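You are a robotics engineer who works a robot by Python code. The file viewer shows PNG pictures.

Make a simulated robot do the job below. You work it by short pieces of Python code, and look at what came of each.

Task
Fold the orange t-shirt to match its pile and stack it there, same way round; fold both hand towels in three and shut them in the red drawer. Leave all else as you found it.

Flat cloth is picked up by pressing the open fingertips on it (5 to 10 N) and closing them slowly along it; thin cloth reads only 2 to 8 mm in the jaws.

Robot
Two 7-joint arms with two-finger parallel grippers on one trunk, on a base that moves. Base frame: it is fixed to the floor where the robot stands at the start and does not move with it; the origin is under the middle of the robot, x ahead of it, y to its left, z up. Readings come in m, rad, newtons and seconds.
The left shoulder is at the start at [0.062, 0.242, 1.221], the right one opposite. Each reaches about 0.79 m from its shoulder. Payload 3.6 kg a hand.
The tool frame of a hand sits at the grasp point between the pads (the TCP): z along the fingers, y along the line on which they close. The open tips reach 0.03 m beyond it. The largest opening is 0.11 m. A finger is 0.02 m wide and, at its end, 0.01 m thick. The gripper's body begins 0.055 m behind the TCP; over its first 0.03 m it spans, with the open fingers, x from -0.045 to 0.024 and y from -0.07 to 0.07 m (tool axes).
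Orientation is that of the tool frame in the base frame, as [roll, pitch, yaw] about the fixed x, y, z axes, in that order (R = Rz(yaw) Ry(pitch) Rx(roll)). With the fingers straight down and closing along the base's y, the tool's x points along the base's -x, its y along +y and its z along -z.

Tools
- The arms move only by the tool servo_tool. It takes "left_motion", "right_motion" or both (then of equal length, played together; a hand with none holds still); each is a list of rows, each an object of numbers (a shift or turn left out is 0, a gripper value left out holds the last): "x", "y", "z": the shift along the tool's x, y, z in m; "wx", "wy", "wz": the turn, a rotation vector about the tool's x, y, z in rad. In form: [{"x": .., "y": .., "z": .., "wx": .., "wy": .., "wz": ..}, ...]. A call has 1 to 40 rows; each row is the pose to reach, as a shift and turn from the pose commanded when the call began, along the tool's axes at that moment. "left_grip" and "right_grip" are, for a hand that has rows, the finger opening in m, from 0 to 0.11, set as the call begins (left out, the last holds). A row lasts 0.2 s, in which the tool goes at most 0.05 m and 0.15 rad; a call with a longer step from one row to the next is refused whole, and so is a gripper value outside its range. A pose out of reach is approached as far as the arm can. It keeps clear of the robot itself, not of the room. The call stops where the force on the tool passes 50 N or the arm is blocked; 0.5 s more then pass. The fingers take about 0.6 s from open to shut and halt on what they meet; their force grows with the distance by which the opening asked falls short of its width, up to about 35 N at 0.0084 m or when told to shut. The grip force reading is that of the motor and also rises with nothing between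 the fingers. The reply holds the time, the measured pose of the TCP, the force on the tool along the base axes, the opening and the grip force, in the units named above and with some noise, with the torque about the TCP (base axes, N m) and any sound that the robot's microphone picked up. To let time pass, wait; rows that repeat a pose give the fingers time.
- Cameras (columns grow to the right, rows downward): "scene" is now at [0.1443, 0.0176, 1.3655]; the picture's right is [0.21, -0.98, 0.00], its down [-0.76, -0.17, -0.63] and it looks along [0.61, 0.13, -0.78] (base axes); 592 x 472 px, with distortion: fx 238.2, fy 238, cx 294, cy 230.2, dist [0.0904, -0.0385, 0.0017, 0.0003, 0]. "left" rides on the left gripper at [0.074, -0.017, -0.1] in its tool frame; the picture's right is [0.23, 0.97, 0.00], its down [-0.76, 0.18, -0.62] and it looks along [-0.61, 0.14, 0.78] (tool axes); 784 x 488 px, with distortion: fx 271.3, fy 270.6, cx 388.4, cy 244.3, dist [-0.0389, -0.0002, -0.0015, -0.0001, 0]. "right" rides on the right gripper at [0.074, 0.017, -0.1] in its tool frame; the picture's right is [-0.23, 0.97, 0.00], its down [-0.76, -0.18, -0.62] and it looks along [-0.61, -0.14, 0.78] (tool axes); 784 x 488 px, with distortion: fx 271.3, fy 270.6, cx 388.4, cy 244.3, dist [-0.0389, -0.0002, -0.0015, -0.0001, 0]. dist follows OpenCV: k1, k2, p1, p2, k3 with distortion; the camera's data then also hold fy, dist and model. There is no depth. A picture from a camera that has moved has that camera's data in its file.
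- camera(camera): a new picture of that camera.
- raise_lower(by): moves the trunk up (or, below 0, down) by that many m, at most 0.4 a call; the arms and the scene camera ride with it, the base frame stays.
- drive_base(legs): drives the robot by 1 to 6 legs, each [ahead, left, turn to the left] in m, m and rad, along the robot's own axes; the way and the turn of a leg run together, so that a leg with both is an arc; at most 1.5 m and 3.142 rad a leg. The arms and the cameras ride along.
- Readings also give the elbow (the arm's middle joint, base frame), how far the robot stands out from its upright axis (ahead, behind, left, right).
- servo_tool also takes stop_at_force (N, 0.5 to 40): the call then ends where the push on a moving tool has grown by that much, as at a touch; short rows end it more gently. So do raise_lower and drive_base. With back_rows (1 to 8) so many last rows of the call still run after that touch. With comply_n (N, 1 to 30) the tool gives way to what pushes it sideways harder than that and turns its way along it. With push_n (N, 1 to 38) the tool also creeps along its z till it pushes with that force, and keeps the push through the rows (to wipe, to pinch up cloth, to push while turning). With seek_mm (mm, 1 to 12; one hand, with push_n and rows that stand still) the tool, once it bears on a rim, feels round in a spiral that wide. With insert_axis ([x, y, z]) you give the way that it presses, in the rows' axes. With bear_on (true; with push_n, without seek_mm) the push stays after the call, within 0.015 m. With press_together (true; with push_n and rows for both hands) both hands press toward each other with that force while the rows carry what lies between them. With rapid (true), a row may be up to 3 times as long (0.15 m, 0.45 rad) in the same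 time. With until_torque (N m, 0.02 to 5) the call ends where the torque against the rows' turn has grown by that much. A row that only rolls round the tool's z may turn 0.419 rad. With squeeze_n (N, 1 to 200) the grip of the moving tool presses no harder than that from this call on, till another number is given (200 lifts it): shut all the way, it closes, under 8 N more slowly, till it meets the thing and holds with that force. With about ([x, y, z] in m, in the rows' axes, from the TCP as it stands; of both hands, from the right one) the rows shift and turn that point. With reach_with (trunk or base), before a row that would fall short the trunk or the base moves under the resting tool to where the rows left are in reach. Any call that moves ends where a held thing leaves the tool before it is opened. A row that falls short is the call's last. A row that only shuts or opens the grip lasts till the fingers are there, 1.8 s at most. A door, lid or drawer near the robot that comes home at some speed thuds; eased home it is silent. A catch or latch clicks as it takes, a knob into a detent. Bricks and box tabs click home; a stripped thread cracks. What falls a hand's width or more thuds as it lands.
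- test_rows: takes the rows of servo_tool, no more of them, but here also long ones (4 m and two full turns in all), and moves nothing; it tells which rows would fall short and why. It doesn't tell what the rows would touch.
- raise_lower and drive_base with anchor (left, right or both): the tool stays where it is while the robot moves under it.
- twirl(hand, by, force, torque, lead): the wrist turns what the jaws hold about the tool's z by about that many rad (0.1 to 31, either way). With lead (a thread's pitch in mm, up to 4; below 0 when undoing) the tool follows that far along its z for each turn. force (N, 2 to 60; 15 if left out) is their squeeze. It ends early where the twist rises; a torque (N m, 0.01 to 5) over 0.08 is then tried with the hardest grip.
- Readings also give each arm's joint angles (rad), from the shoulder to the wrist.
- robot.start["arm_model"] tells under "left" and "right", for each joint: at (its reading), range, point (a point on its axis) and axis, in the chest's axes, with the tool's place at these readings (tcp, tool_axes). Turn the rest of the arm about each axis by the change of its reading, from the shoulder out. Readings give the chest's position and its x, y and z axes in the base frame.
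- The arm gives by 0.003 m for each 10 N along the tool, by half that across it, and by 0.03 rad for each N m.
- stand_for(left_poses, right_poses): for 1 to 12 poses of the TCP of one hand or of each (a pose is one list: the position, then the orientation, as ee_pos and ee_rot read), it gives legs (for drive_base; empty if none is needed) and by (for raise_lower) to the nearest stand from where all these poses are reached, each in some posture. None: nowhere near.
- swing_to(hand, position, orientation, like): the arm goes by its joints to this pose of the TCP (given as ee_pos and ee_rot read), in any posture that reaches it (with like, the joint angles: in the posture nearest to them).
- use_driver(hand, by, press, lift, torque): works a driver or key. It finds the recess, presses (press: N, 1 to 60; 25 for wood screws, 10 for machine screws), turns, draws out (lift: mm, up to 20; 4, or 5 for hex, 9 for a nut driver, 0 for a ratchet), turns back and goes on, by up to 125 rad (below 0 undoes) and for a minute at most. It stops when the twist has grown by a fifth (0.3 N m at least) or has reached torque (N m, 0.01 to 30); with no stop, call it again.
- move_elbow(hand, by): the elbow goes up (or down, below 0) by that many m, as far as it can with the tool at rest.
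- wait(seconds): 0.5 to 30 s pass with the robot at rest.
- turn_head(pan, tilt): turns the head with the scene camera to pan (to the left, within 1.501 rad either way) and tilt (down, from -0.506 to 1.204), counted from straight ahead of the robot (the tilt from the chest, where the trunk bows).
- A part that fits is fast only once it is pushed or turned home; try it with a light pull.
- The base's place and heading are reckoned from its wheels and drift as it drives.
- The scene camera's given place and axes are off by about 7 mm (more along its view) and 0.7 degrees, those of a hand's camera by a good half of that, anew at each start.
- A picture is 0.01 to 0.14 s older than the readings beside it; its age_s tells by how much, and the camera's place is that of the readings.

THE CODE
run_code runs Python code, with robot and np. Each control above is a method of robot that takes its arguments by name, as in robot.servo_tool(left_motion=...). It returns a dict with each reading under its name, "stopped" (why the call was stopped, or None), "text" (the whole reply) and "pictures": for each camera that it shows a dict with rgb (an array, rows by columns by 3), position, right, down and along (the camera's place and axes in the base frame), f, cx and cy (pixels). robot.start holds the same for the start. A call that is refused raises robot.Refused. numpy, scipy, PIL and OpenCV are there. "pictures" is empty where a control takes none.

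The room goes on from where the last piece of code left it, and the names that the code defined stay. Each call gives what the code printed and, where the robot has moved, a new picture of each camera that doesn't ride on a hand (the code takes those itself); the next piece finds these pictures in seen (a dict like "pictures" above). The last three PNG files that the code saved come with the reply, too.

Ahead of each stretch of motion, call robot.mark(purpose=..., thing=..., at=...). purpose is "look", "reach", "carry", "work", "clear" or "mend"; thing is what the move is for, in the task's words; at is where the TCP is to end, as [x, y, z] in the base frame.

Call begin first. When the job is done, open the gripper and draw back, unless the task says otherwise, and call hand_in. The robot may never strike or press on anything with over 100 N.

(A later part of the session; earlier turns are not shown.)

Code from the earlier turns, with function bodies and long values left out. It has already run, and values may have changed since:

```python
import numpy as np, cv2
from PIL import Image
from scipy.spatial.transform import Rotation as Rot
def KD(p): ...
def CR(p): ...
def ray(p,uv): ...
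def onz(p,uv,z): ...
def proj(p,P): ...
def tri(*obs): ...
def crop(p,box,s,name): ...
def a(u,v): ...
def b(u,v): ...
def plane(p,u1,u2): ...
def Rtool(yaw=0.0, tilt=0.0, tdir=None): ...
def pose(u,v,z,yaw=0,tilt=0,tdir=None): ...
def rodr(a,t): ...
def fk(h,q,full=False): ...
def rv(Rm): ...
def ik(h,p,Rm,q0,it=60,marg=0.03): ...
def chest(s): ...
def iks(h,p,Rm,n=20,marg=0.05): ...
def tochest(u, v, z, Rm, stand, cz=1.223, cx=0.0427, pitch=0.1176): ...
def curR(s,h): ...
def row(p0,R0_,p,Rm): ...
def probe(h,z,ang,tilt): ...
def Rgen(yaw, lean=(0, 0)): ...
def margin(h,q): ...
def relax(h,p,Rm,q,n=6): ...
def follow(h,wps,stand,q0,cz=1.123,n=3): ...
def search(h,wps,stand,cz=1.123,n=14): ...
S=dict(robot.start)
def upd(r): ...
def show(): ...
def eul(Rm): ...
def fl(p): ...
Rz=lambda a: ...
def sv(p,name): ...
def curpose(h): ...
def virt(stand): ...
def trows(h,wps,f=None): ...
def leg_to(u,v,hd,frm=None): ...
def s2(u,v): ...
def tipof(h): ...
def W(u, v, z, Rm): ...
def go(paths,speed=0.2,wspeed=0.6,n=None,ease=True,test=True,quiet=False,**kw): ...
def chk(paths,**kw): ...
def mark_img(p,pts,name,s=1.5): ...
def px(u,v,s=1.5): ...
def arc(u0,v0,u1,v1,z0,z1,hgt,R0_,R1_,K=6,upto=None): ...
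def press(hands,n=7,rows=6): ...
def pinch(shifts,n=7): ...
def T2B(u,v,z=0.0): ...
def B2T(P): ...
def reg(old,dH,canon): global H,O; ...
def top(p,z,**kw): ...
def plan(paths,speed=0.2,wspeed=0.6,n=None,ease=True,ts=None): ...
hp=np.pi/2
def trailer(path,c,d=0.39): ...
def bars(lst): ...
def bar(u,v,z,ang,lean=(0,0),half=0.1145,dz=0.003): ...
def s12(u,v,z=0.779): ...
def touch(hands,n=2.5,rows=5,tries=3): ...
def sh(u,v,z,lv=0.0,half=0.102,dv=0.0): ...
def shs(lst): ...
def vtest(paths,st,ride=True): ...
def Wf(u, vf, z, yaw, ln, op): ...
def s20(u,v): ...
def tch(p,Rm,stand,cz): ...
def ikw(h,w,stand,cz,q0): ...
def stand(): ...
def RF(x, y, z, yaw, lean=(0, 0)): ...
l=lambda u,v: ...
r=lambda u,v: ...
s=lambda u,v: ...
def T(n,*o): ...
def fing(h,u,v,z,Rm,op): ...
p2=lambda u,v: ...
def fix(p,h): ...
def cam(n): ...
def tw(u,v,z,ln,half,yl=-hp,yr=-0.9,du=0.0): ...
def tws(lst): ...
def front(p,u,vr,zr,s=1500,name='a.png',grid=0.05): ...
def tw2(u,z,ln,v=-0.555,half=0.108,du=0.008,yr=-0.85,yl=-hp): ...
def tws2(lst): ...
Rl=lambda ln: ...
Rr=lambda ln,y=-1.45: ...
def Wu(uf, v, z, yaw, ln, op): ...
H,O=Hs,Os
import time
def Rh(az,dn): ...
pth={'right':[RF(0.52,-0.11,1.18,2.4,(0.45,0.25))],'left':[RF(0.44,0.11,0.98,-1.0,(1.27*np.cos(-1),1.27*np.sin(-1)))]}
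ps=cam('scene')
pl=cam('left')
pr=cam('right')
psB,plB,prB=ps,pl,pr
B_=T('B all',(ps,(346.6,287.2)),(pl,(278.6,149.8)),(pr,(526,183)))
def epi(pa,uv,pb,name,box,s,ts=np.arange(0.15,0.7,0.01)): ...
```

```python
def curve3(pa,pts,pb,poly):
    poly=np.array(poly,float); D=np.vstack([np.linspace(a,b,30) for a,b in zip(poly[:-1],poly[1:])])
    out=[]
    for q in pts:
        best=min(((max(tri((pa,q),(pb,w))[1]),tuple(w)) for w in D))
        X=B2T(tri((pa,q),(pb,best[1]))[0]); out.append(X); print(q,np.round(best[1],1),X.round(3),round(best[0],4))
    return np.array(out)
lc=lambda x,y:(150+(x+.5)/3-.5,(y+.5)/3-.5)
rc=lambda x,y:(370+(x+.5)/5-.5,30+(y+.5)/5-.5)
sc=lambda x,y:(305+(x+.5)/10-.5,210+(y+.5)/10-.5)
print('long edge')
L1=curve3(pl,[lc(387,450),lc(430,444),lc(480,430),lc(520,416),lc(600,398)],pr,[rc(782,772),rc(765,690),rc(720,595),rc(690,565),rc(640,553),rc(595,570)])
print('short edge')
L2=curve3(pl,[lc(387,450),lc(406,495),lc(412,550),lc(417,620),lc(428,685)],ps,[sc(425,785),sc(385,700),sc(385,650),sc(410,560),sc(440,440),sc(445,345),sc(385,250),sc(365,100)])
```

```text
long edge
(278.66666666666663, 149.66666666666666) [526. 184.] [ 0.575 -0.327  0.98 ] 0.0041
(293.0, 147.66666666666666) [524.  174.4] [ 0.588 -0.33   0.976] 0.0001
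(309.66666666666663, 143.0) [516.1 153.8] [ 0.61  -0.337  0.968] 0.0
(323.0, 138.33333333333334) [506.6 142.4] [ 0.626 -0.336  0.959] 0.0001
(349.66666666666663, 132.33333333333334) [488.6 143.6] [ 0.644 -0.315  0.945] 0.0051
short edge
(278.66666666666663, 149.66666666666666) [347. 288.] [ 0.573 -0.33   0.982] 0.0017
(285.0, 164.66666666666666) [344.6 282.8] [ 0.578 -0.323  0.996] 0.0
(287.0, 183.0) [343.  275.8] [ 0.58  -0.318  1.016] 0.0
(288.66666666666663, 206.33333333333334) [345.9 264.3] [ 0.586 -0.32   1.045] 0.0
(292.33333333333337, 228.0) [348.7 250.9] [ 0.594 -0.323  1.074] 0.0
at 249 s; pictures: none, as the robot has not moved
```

```python
G=np.array([0.604,-0.330,0.989])
def rollz(R_,a): return R_@Rot.from_rotvec([0,0,a]).as_matrix()
for az in (-0.3,-0.45,-0.6,-0.8):
  for ro in (0,0.15,-0.15):
    RL=rollz(Rh(az,0.3),ro); z=(Rz(-H)@RL)[:,2]
    print(az,ro,(Rz(-H)@RL)[:,1].round(2),end=' '); chk({'left':[W(0.53,-0.22,1.0,Rh((az-1)/2,0.3)),W(*(G-0.06*z),RL),W(*G,RL)]},speed=0.12)
```

```text
-0.3 0 [ 0.3   0.96 -0.  ] 13 left hand would fall short: row 7, 8, 9, 10, 11, 12, 13 (row 7: the arm would meet the robot's body; short by 0.005 m and 0.017 rad; another posture of the arm reaches the last pose; with reach_with the robot looks for a place from which the rows are in reach)
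-0.3 0.15 [0.33 0.93 0.14] 13 left hand would fall short: row 7, 8, 9, 10, 11, 12, 13 (row 7: the arm would meet the robot's body; short by 0.003 m and 0.017 rad; another posture of the arm reaches the last pose; with reach_with the robot looks for a place from which the rows are in reach)
-0.3 -0.15 [ 0.25  0.96 -0.14] 16 left hand would fall short: row 9, 10, 11, 12, 13, 14, 15, 16 (row 9: the arm would meet the robot's body; short by 0.013 m and 0.052 rad; another posture of the arm reaches the last pose; with reach_with the robot looks for a place from which the rows are in reach)
-0.45 0 [ 0.43  0.9  -0.  ] 12 every row is in reach
-0.45 0.15 [0.47 0.87 0.14] 12 every row is in reach
-0.45 -0.15 [ 0.39  0.91 -0.14] 14 every row is in reach
-0.6 0 [0.56 0.83 0.  ] 12 every row is in reach
-0.6 0.15 [0.59 0.79 0.14] 12 every row is in reach
-0.6 -0.15 [ 0.52  0.84 -0.14] 12 every row is in reach
-0.8 0 [ 0.72  0.7  -0.  ] 11 every row is in reach
-0.8 0.15 [0.74 0.66 0.14] 11 every row is in reach
-0.8 -0.15 [ 0.68  0.72 -0.14] 11 every row is in reach
at 252 s; pictures: scene
```

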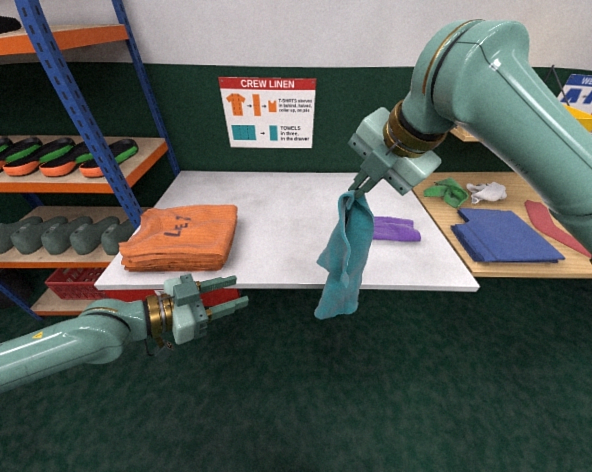

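```python
RL=rollz(Rh(-0.48,0.3),-0.15); zL=(Rz(-H)@RL)[:,2]
robot.mark(purpose='reach',thing='teal hand towel',at=fl(W(*G,RL)[0]))
go({'left':[W(0.54,-0.22,1.0,Rh(-0.72,0.3)),W(*(G-0.06*zL),RL)]},speed=0.12,left_grip=0.036)
ps=cam('scene'); pl=cam('left'); pr=cam('right')
mark_img(pl,[G,B_],'l.png',s=2); crop(ps,(270,180,400,340),6,'c.png'); crop(pr,(400,30,640,260),4,'r.png')
```

```text
t 254.8 stop None stand [ 0.129 -0.222] 0.005 chest [0.197, -0.1559, 1.2517] pitch 0.096
  left [ 0.5288 -0.2908  1.0146] F [-0.8, 0.8, -0.6] open 0.0361 0.1 q [ 0.12 -0.03 -0.89  2.12 -0.17 -1.14  0.87] elb [ 0.21 -0.01  0.94]
  right [ 0.6355 -0.3367  1.207 ] F [0.3, 0.9, -1.3] open 0.0037 35.2 q [ 1.49  0.57 -0.93  1.9   1.99 -2.15 -0.5 ] elb [ 0.46 -0.61  1.22]
  >> ["left joints allow a turn about the tool's z of: [6.283, 0.0]"]
  tips [ 0.5542 -0.3039  1.0054] [ 0.6485 -0.3294  1.1809]
at 255 s; pictures: scene, l.png, c.png, r.png
```

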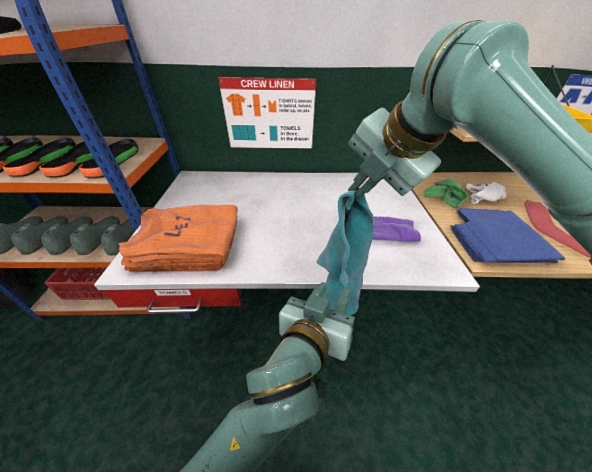

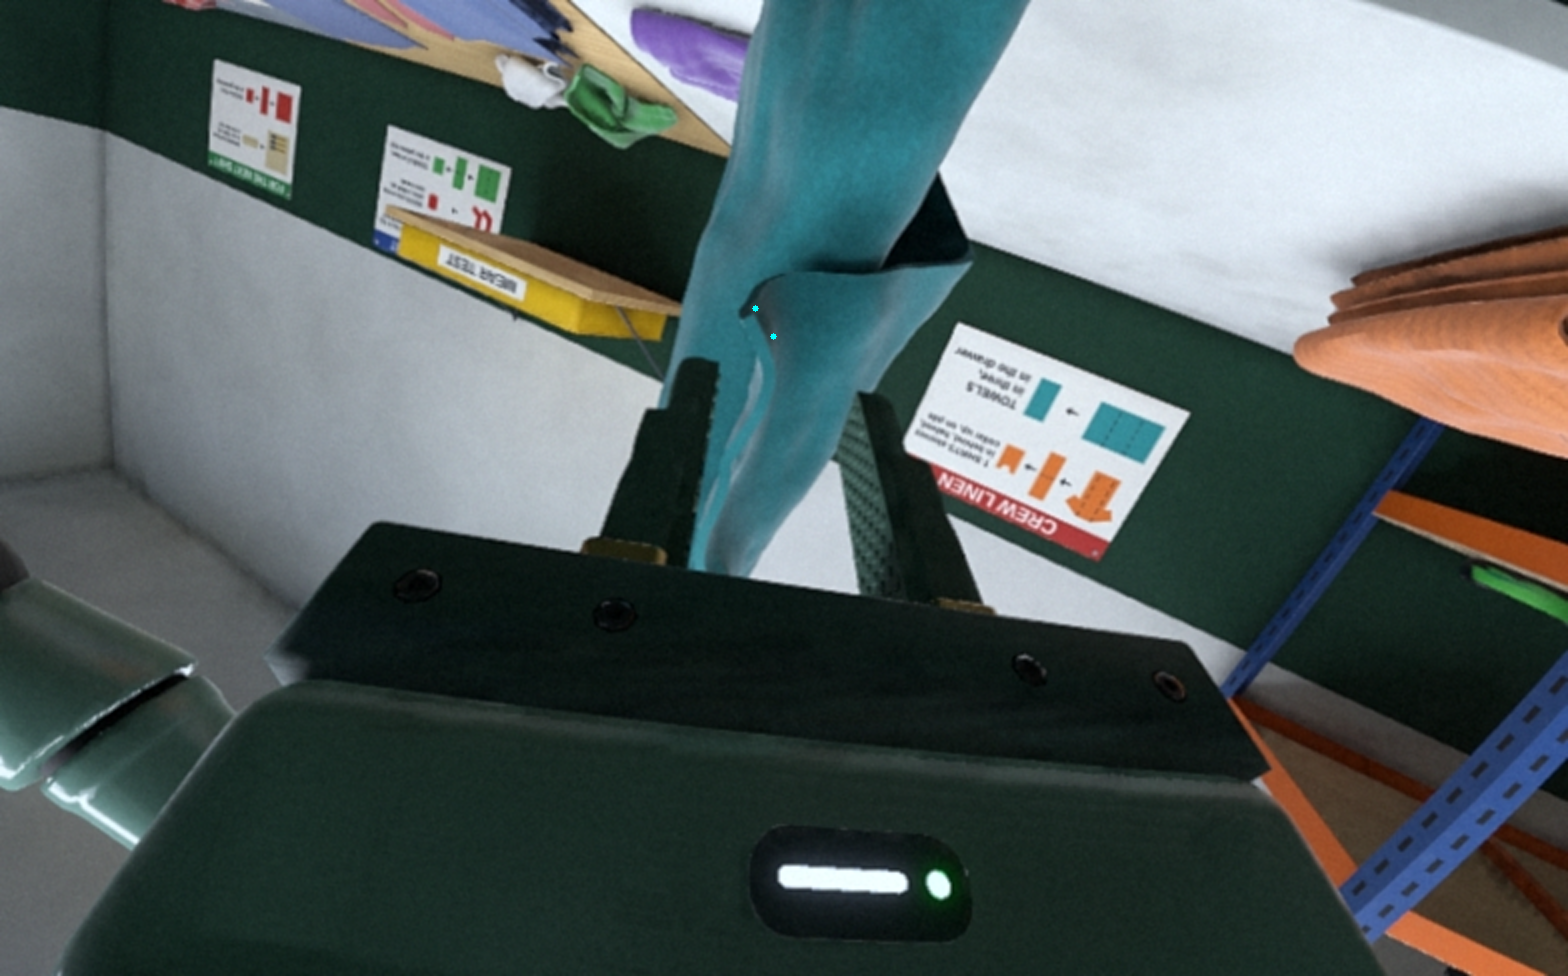

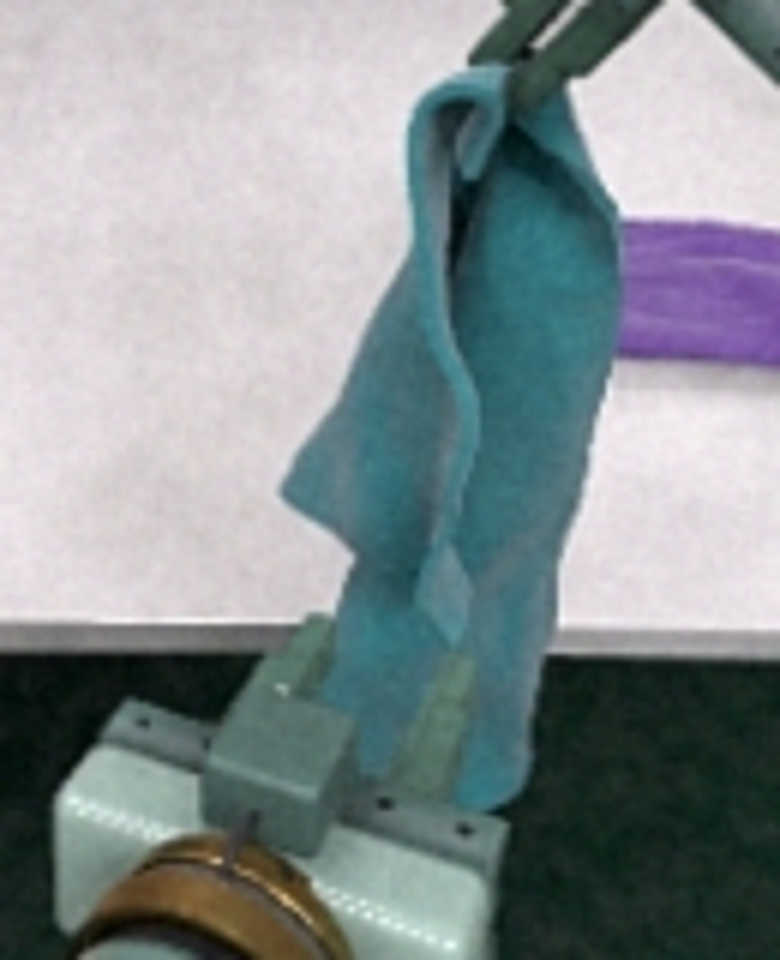

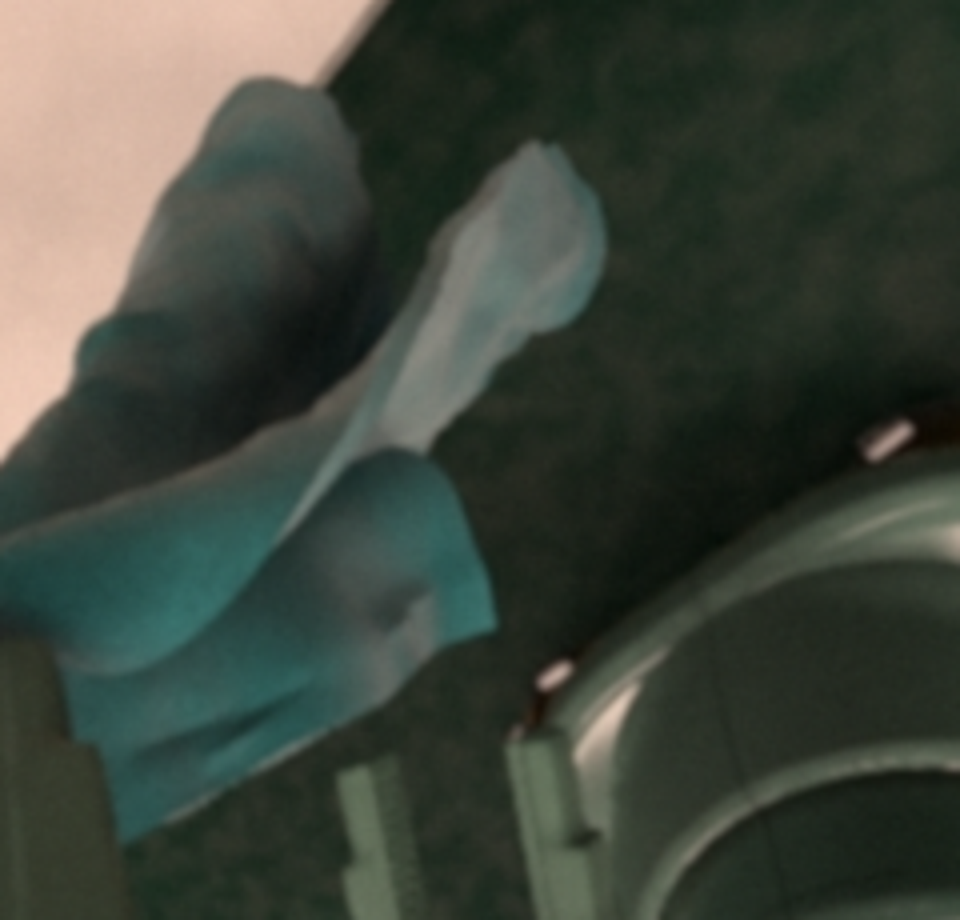

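```python
B2=T('B ll',(plB,(278.6,149.8)),(pl,(370.2,157.3)))
B3=T('B lr',(pr,(523.6,186.7)),(pl,(370.2,157.3)))
p_,R_=curpose('left')
for b in (B2,B3,G): print((R_.T@(T2B(*b)-p_)).round(4))
# left fingertips as seen by right and scene cams
for k in (-1,1):
    X=p_+R_@np.array([0,k*0.023,0.03]); print(proj(pr,[X]).round(1),proj(ps,[X]).round(1))
print([(400+366/4,30+763/4),(400+538/4,30+735/4)],[(270+320/6,180+618/6),(270+460/6,180+655/6)])
Xa=T('tip+',(pr,(491,220.3)),(ps,(323,282.6))); Xb=T('tip-',(pr,(534,213.3)),(ps,(346.2,288.7)))
Xc=T('B',(pr,(523.6,186.7)),(ps,(345.4,287.3)))
print((R_.T@(T2B(*Xc)-T2B(*(Xa+Xb)/2))).round(4))
```

```text
B ll [ 0.5717 -0.3307  0.9829] [0.0019, 0.0019]
B lr [ 0.5776 -0.3284  0.986 ] [0.0044, 0.0044]
[ 0.0151 -0.0137  0.0634]
[ 0.0103 -0.0096  0.0665]
[-0.0014 -0.0006  0.0886]
[[544.1 217.6]] [[348.9 293. ]]
[[501.4 224.2]] [[326.2 286.6]]
[(491.5, 220.75), (534.5, 213.75)] [(323.3333333333333, 283.0), (346.6666666666667, 289.1666666666667)]
tip+ [ 0.5742 -0.2774  1.0013] [0.0004, 0.0004]
tip- [ 0.5545 -0.3207  1.0091] [0.0003, 0.0003]
B [ 0.5775 -0.3249  0.9829] [0.002, 0.002]
[ 0.0164 -0.0147  0.0292]
at 255 s; pictures: none, as the robot has not moved
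```

```python
rows=[dict(x=-0.001,y=-0.005,z=0.012),dict(x=-0.002,y=-0.007,z=0.032),dict(x=-0.002,y=-0.006,z=0.05),dict(x=-0.002,y=-0.005,z=0.06)]
print(robot.test_rows(left_motion=rows)['text'])
upd(robot.servo_tool(left_motion=rows))
pl=cam('left'); crop(pl,(250,80,550,320),4,'l.png')
upd(robot.servo_tool(left_motion=[dict(z=0)],left_grip=0.0,squeeze_n=30)); show()
pl=cam('left'); crop(pl,(250,80,550,320),4,'l2.png'); pr=cam('right'); crop(pr,(400,30,640,260),4,'r.png')
```

```text
every row is in reach
t 257.8 stop None stand [ 0.129 -0.222] 0.005 chest [0.197, -0.156, 1.2518] pitch 0.096
  left [ 0.5785 -0.3215  0.9993] F [-0.4, 0.7, -0.1] open 0.0029 33.7 q [ 0.26 -0.09 -0.88  1.88 -0.17 -1.05  0.93] elb [ 0.25 -0.03  0.95]
  right [ 0.6355 -0.3369  1.207 ] F [0.3, 0.9, -1.1] open 0.0037 35.2 q [ 1.49  0.57 -0.93  1.9   1.99 -2.15 -0.5 ] elb [ 0.46 -0.61  1.22]
  >> ["left joints allow a turn about the tool's z of: [6.283, 0.0]"]
at 258 s; pictures: scene, l.png, l2.png, r.png
```

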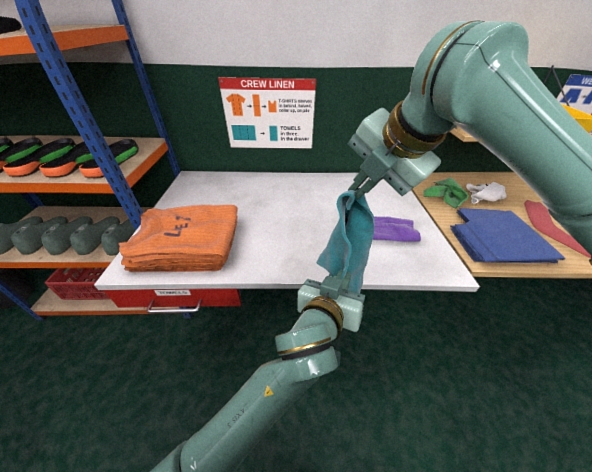

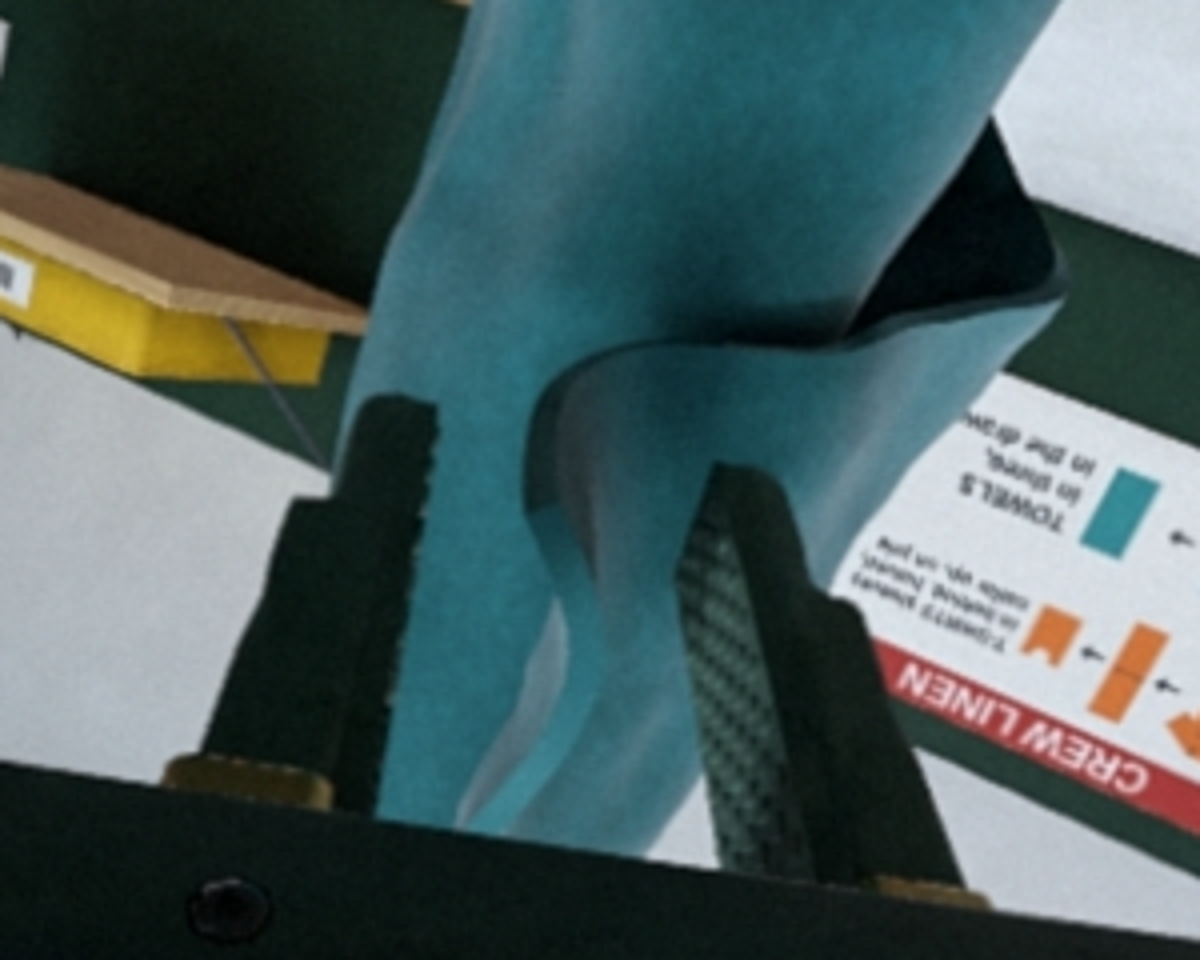

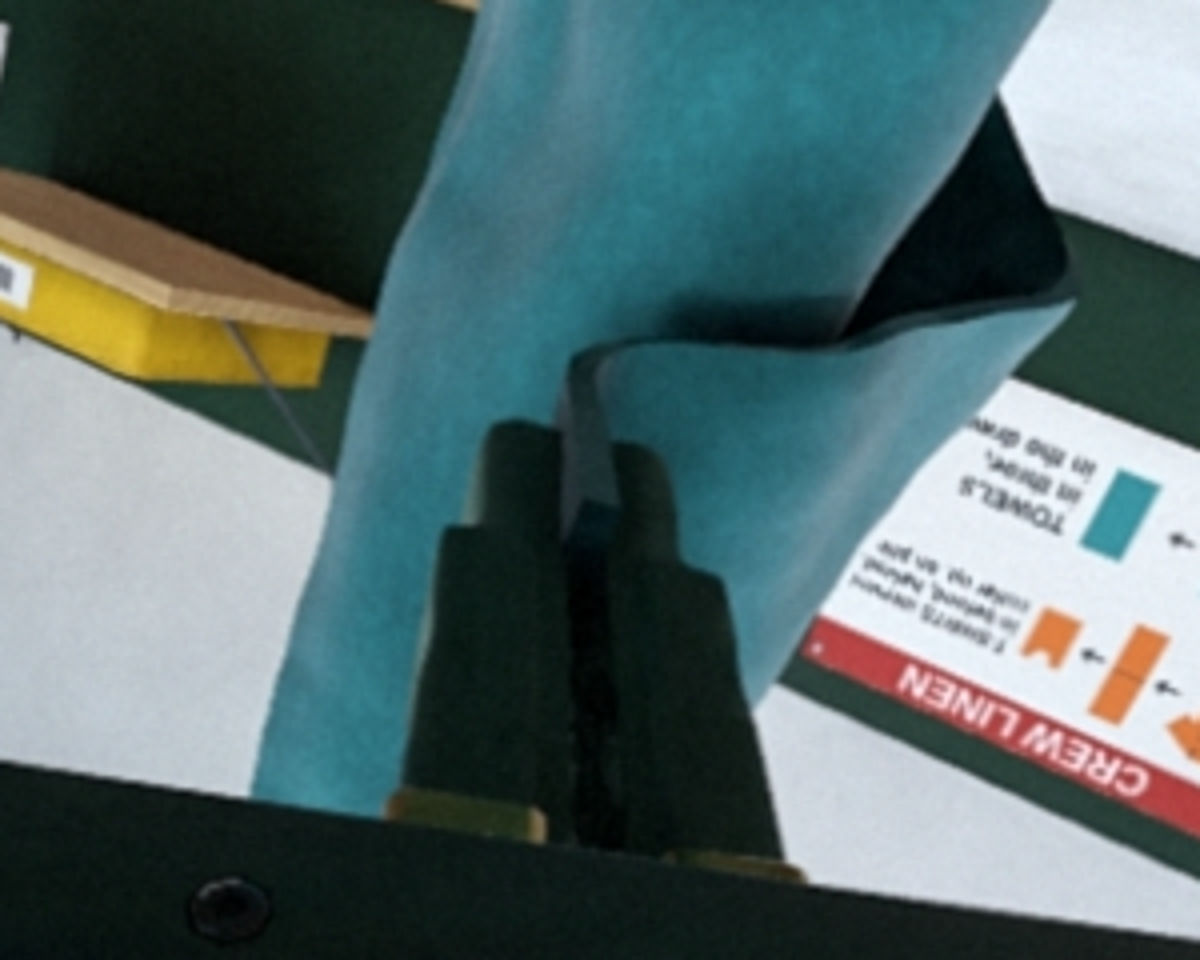

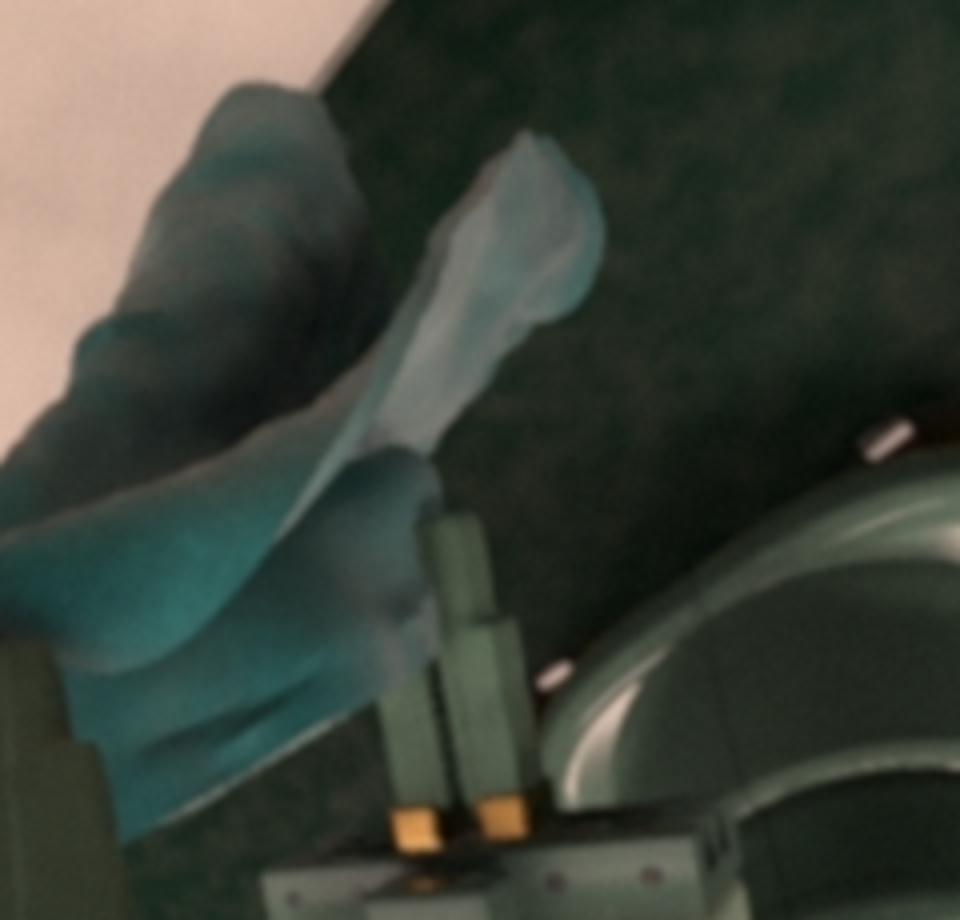

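```python
def slerpR(A,B_,s): return A@Rot.from_rotvec(s*rv(A.T@B_)).as_matrix()
tl,tr=tipof('left'),tipof('right'); Rl0,Rr0=curpose('left')[1],curpose('right')[1]
d0=tl-tr; L0=np.linalg.norm(d0); print(L0)
def spread(mid1,L1,Rl1,Rr1,K=5):
    pl_,pr_=[],[]; m0=(tl+tr)/2; e0=d0/L0; e1=np.array([0,1.,0]); an=np.arccos(e0@e1)
    for k in range(1,K+1):
        s=k/K; e=(np.sin((1-s)*an)*e0+np.sin(s*an)*e1)/np.sin(an); m=m0+(np.array(mid1)-m0)*s; L=L0+(L1-L0)*s-0.008*np.sin(np.pi*s)
        pl_.append(W(*(m+e*L/2),slerpR(Rl0,Rl1,s))); pr_.append(W(*(m-e*L/2),slerpR(Rr0,Rr1,s)))
    return {'left':pl_,'right':pr_}
for yr,lr in [(3.0,0.2),(2.8,0.2),(2.8,0.35)]:
    pth=spread((0.64,-0.225,1.07),0.197,Rgen(-hp,(0.3,0)),Rgen(yr,(lr,0))); chk(pth,speed=0.12)
```

```text
0.19600019743497155
16 every row is in reach
16 every row is in reach
16 every row is in reach
at 258 s; pictures: scene
```

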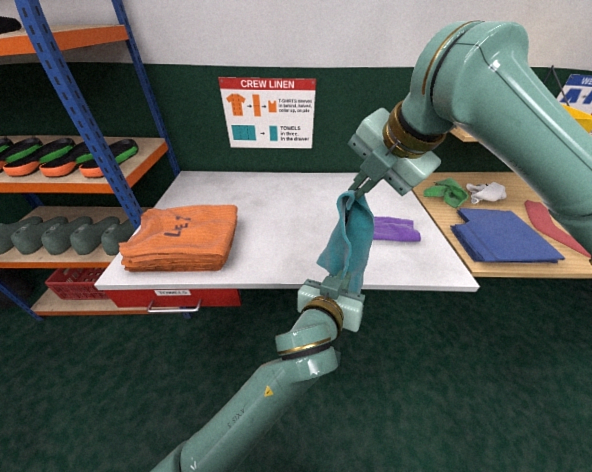

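```python
pth=spread((0.64,-0.225,1.07),0.197,Rgen(-hp,(0.3,0)),Rgen(2.9,(0.2,0)))
robot.mark(purpose='work',thing='teal hand towel',at=fl(pth['left'][-1][0]))
go(pth,speed=0.12)
time.sleep(1)
ps=cam('scene'); pl=cam('left'); pr=cam('right')
crop(ps,(210,170,410,400),5,'c.png'); sv(pl,'l.png'); sv(pr,'r.png')
```

```text
t 262.2 stop None stand [ 0.129 -0.222] 0.005 chest [0.1971, -0.156, 1.2517] pitch 0.096
  left [ 0.6304 -0.1261  1.0974] F [0.2, -0.2, -0.6] open 0.0029 33.8 q [ 1.31  0.38 -1.02  1.79  1.96 -2.47  0.53] elb [0.47 0.11 1.16]
  right [ 0.6333 -0.3239  1.0991] F [0.2, 0.5, -0.5] open 0.0037 35.3 q [ 1.4   0.43 -1.11  1.72  2.07 -2.38 -0.87] elb [ 0.47 -0.56  1.19]
  >> ["left joints allow a turn about the tool's z of: [3.665, -2.618]", "right joints allow a turn about the tool's z of: [4.712, -2.269]"]
  tips [ 0.6393 -0.1261  1.0687] [ 0.6392 -0.3239  1.0697]
at 264 s; pictures: scene, c.png, l.png, r.png
```

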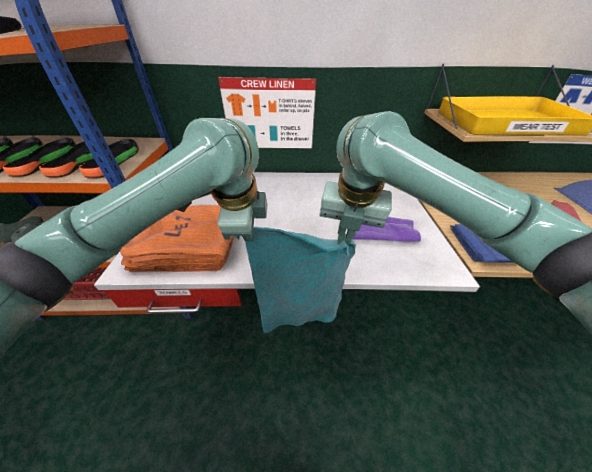

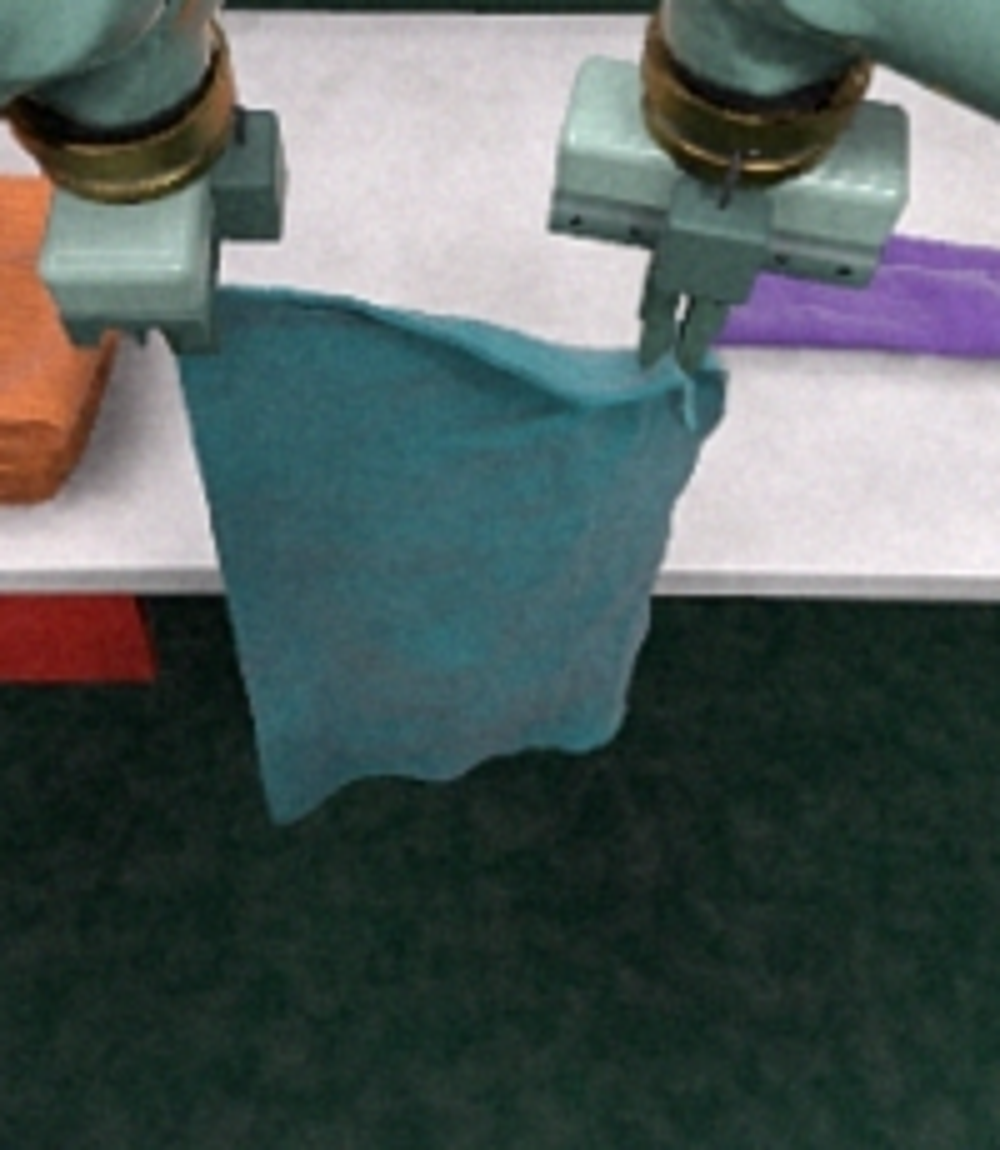

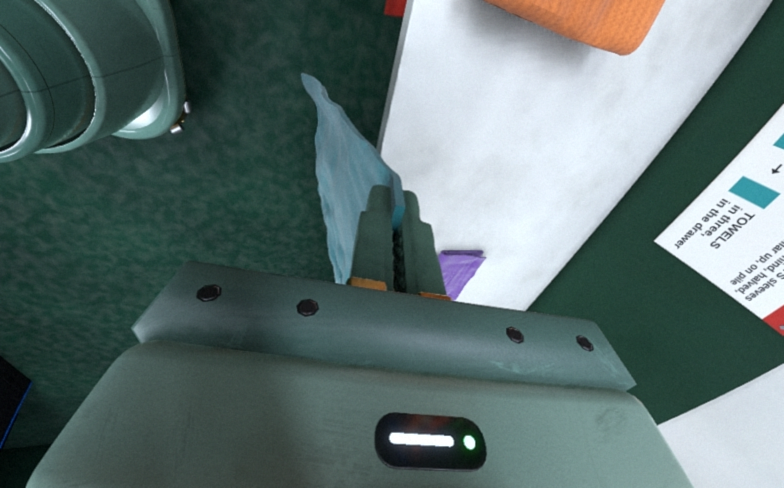

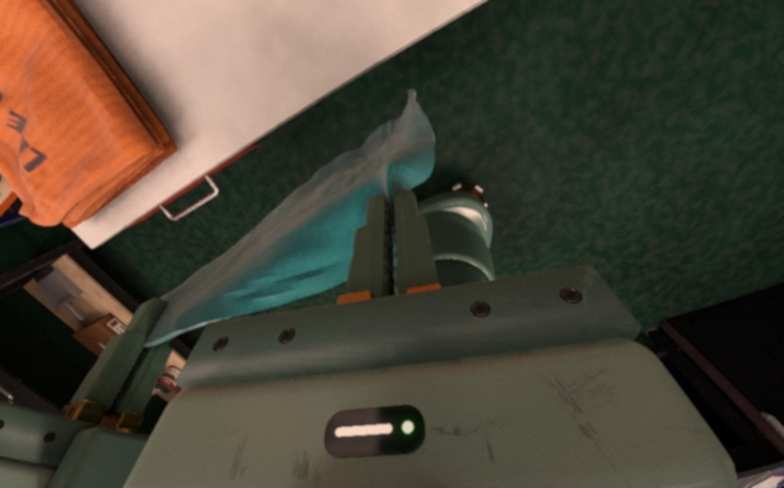

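```python
T('BL',(ps,(265.5,334.5)),(pl,(302,73)))
epi(pr,[(413,90),(408,104),(398,117),(425,115)],ps,'c.png',(250,270,370,350),9,ts=np.arange(0.3,0.7,0.02))
crop(pr,(300,60,480,230),6,'r.png'); crop(pl,(270,50,450,290),4,'l.png')
```

```text
BL [ 0.6156 -0.1292  0.686 ] [0.0022, 0.0022]
at 264 s; pictures: c.png, r.png, l.png
```

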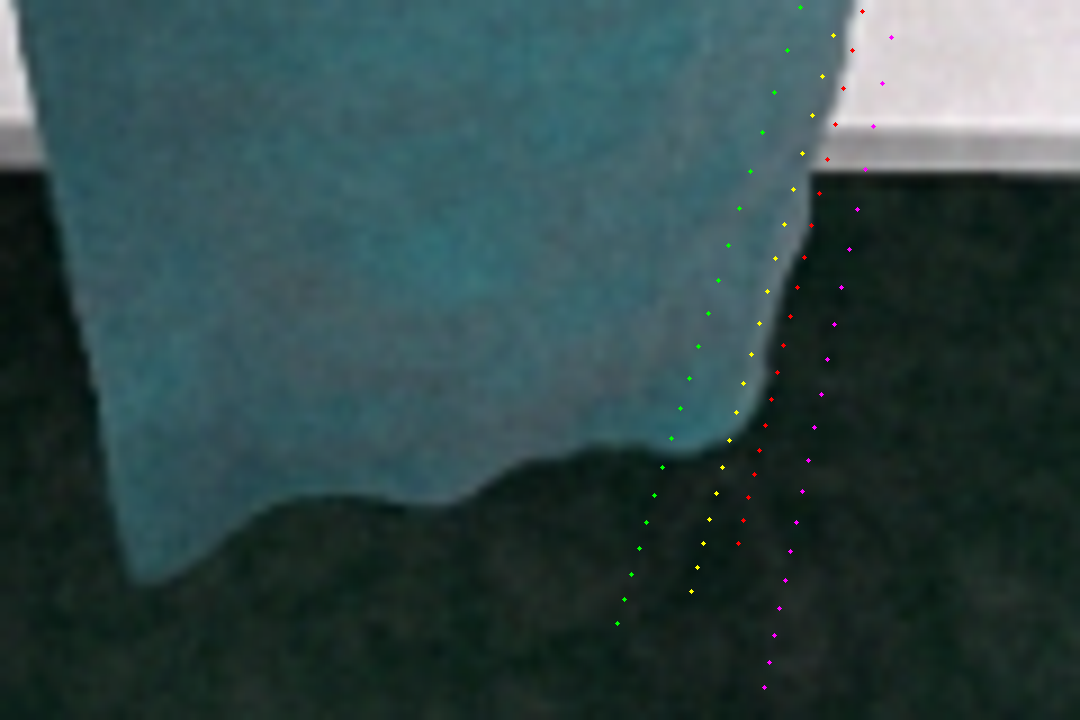

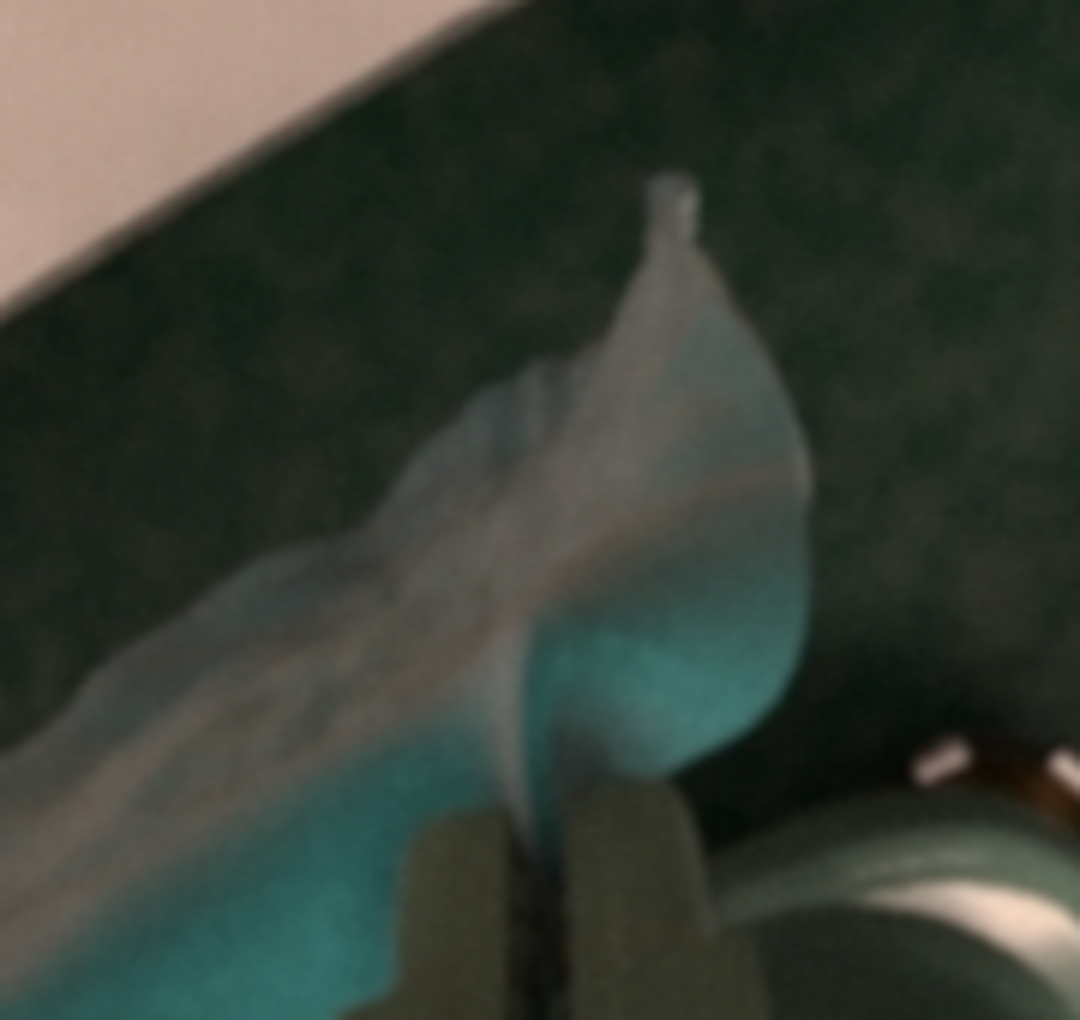

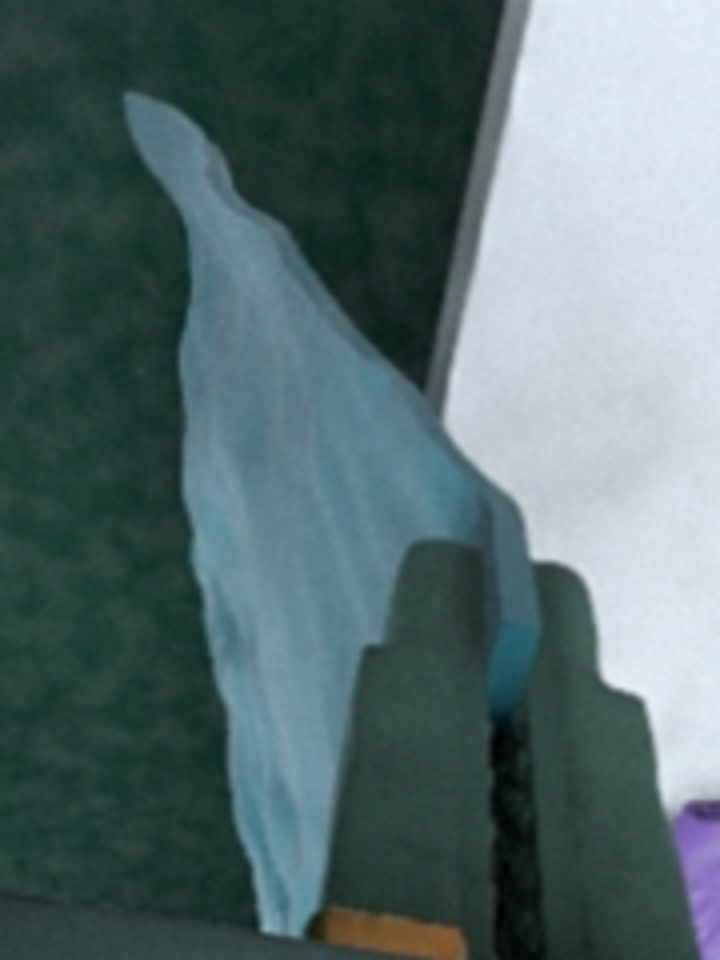

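```python
robot.mark(purpose='carry',thing='teal hand towel',at=fl(np.array(S['left_ee_pos'])-[0,0,0.1]))
upd(robot.raise_lower(by=-0.10)); show(); print(tipof('left'),tipof('right'))
ps=cam('scene')
top(ps,0.773,ur=(0.62,1.2),vr=(-0.9,0.5),s=1100,grid=0.05,name='a.png')
```

```text
t 265.4 stop None stand [ 0.129 -0.222] 0.005 chest [0.2262, -0.1495, 1.1521] pitch 0.18
  left [ 0.6297 -0.1263  0.999 ] F [-0.2, -0.1, -0.4] open 0.0029 33.7 q [ 1.79  0.52 -1.51  1.92  1.95 -1.92  0.44] elb [0.5  0.15 1.16]
  right [ 0.6326 -0.3238  1.0007] F [0.1, 0.3, -0.4] open 0.0037 34.8 q [ 1.75  0.53 -1.45  1.85  2.08 -2.   -0.93] elb [ 0.5  -0.59  1.15]
[ 0.6387 -0.1263  0.9704] [ 0.6386 -0.3238  0.9713]
at 266 s; pictures: scene, a.png
```

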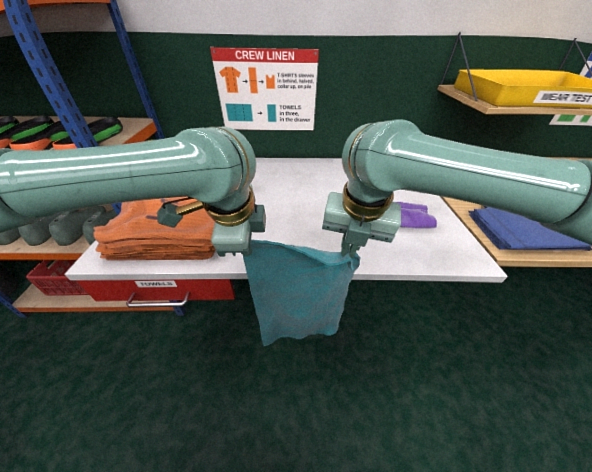

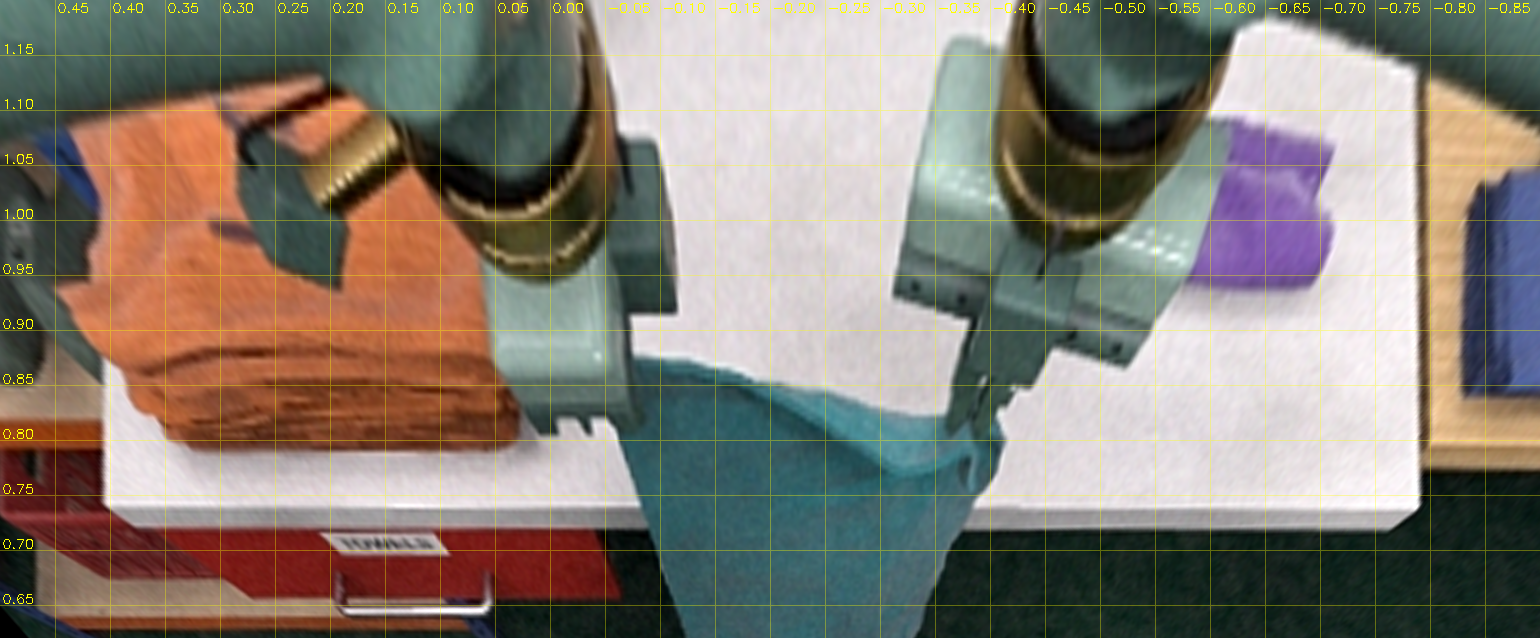

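```python
reg((0.739,-0.791),0.0,(0.738,-0.80)); print(stand(),tipof('left'),tipof('right'))
vl,vr_=-0.133,-0.333
yr=2.9
pthD={'left':[W(1.05,vl,0.93,Rgen(-hp,(0.4,0))),W(1.14,vl,0.85,Rgen(-hp,(0.45,0)))],'right':[W(1.05,vr_,0.93,Rgen(yr,(0.3,0))),W(1.14,vr_,0.85,Rgen(yr,(0.35,0)))]}
print(vtest(pthD,(0.47,-0.231,0.0)))
pthF={'left':arc(1.14,vl,0.92,vl,0.85,0.80,0.08,Rgen(-hp,(0.45,0)),Rgen(-hp,(0.72,0))),'right':arc(1.14,vr_,0.92,vr_,0.85,0.80,0.08,Rgen(yr,(0.35,0)),Rgen(3.05,(0.6,0)))}
print(vtest({h:pthD[h]+pthF[h] for h in pthD},(0.47,-0.231,0.0)))
```

```text
H 0.20700000000000002 O [-0.0076  0.0349  0.    ]
(np.float64(0.12803782317199325), np.float64(-0.23127600639933446), 0.004999999999999977) [ 0.6377 -0.1353  0.9704] [ 0.6376 -0.3328  0.9713]
every row is in reach
every row is in reach
at 267 s; pictures: scene
```

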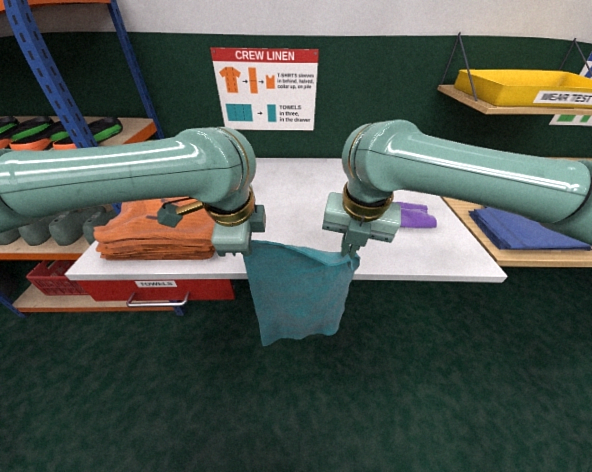

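```python
robot.mark(purpose='work',thing='teal hand towel',at=fl(pthD['left'][-1][0]))
upd(robot.drive_base(legs=[leg_to(0.47,-0.231,0.0)])); show(); print(tipof('left'),tipof('right'))
ps=cam('scene'); crop(ps,(180,200,440,460),4,'c.png')
go(pthD,speed=0.12)
ps=cam('scene'); pl=cam('left'); pr=cam('right')
top(ps,0.775,ur=(0.66,1.26),vr=(-0.55,0.05),s=1600,grid=0.05,name='a.png'); top(pl,0.775,ur=(0.66,1.26),vr=(-0.55,0.05),s=1600,grid=0.05,name='b.png')
```

```text
t 272.4 stop None stand [ 0.473 -0.233] -0.015 chest [0.5654, -0.0803, 1.1519] pitch 0.181
  left [ 0.9763 -0.1448  0.9979] F [0.0, 0.1, -0.4] open 0.0029 33.6 q [ 1.79  0.52 -1.51  1.92  1.95 -1.92  0.44] elb [0.85 0.14 1.16]
  right [ 0.9759 -0.3429  0.9994] F [0.1, 0.4, -0.3] open 0.0037 35.0 q [ 1.75  0.53 -1.45  1.85  2.08 -2.   -0.93] elb [ 0.83 -0.61  1.15]
[ 0.9852 -0.1449  0.9693] [ 0.9818 -0.343   0.97  ]
t 274.9 stop None stand [ 0.472 -0.233] -0.015 chest [0.5652, -0.0802, 1.1519] pitch 0.181
  left [ 1.127  -0.1327  0.8777] F [0.4, -0.5, -0.9] open 0.0029 33.7 q [ 1.48  0.34 -1.45  1.28  1.39 -1.5  -0.13] elb [0.85 0.08 1.07]
  right [ 1.1299 -0.3325  0.8779] F [0.1, 1.1, -0.2] open 0.0037 34.8 q [ 1.46  0.25 -1.36  1.13  1.47 -1.6  -1.56] elb [ 0.85 -0.53  1.07]
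  >> ["left joints allow a turn about the tool's z of: [2.793, -3.142]", "right joints allow a turn about the tool's z of: [4.538, -1.396]"]
  tips [ 1.14   -0.1328  0.8506] [ 1.1402 -0.3326  0.8497]
at 275 s; pictures: scene, c.png, a.png, b.png
```

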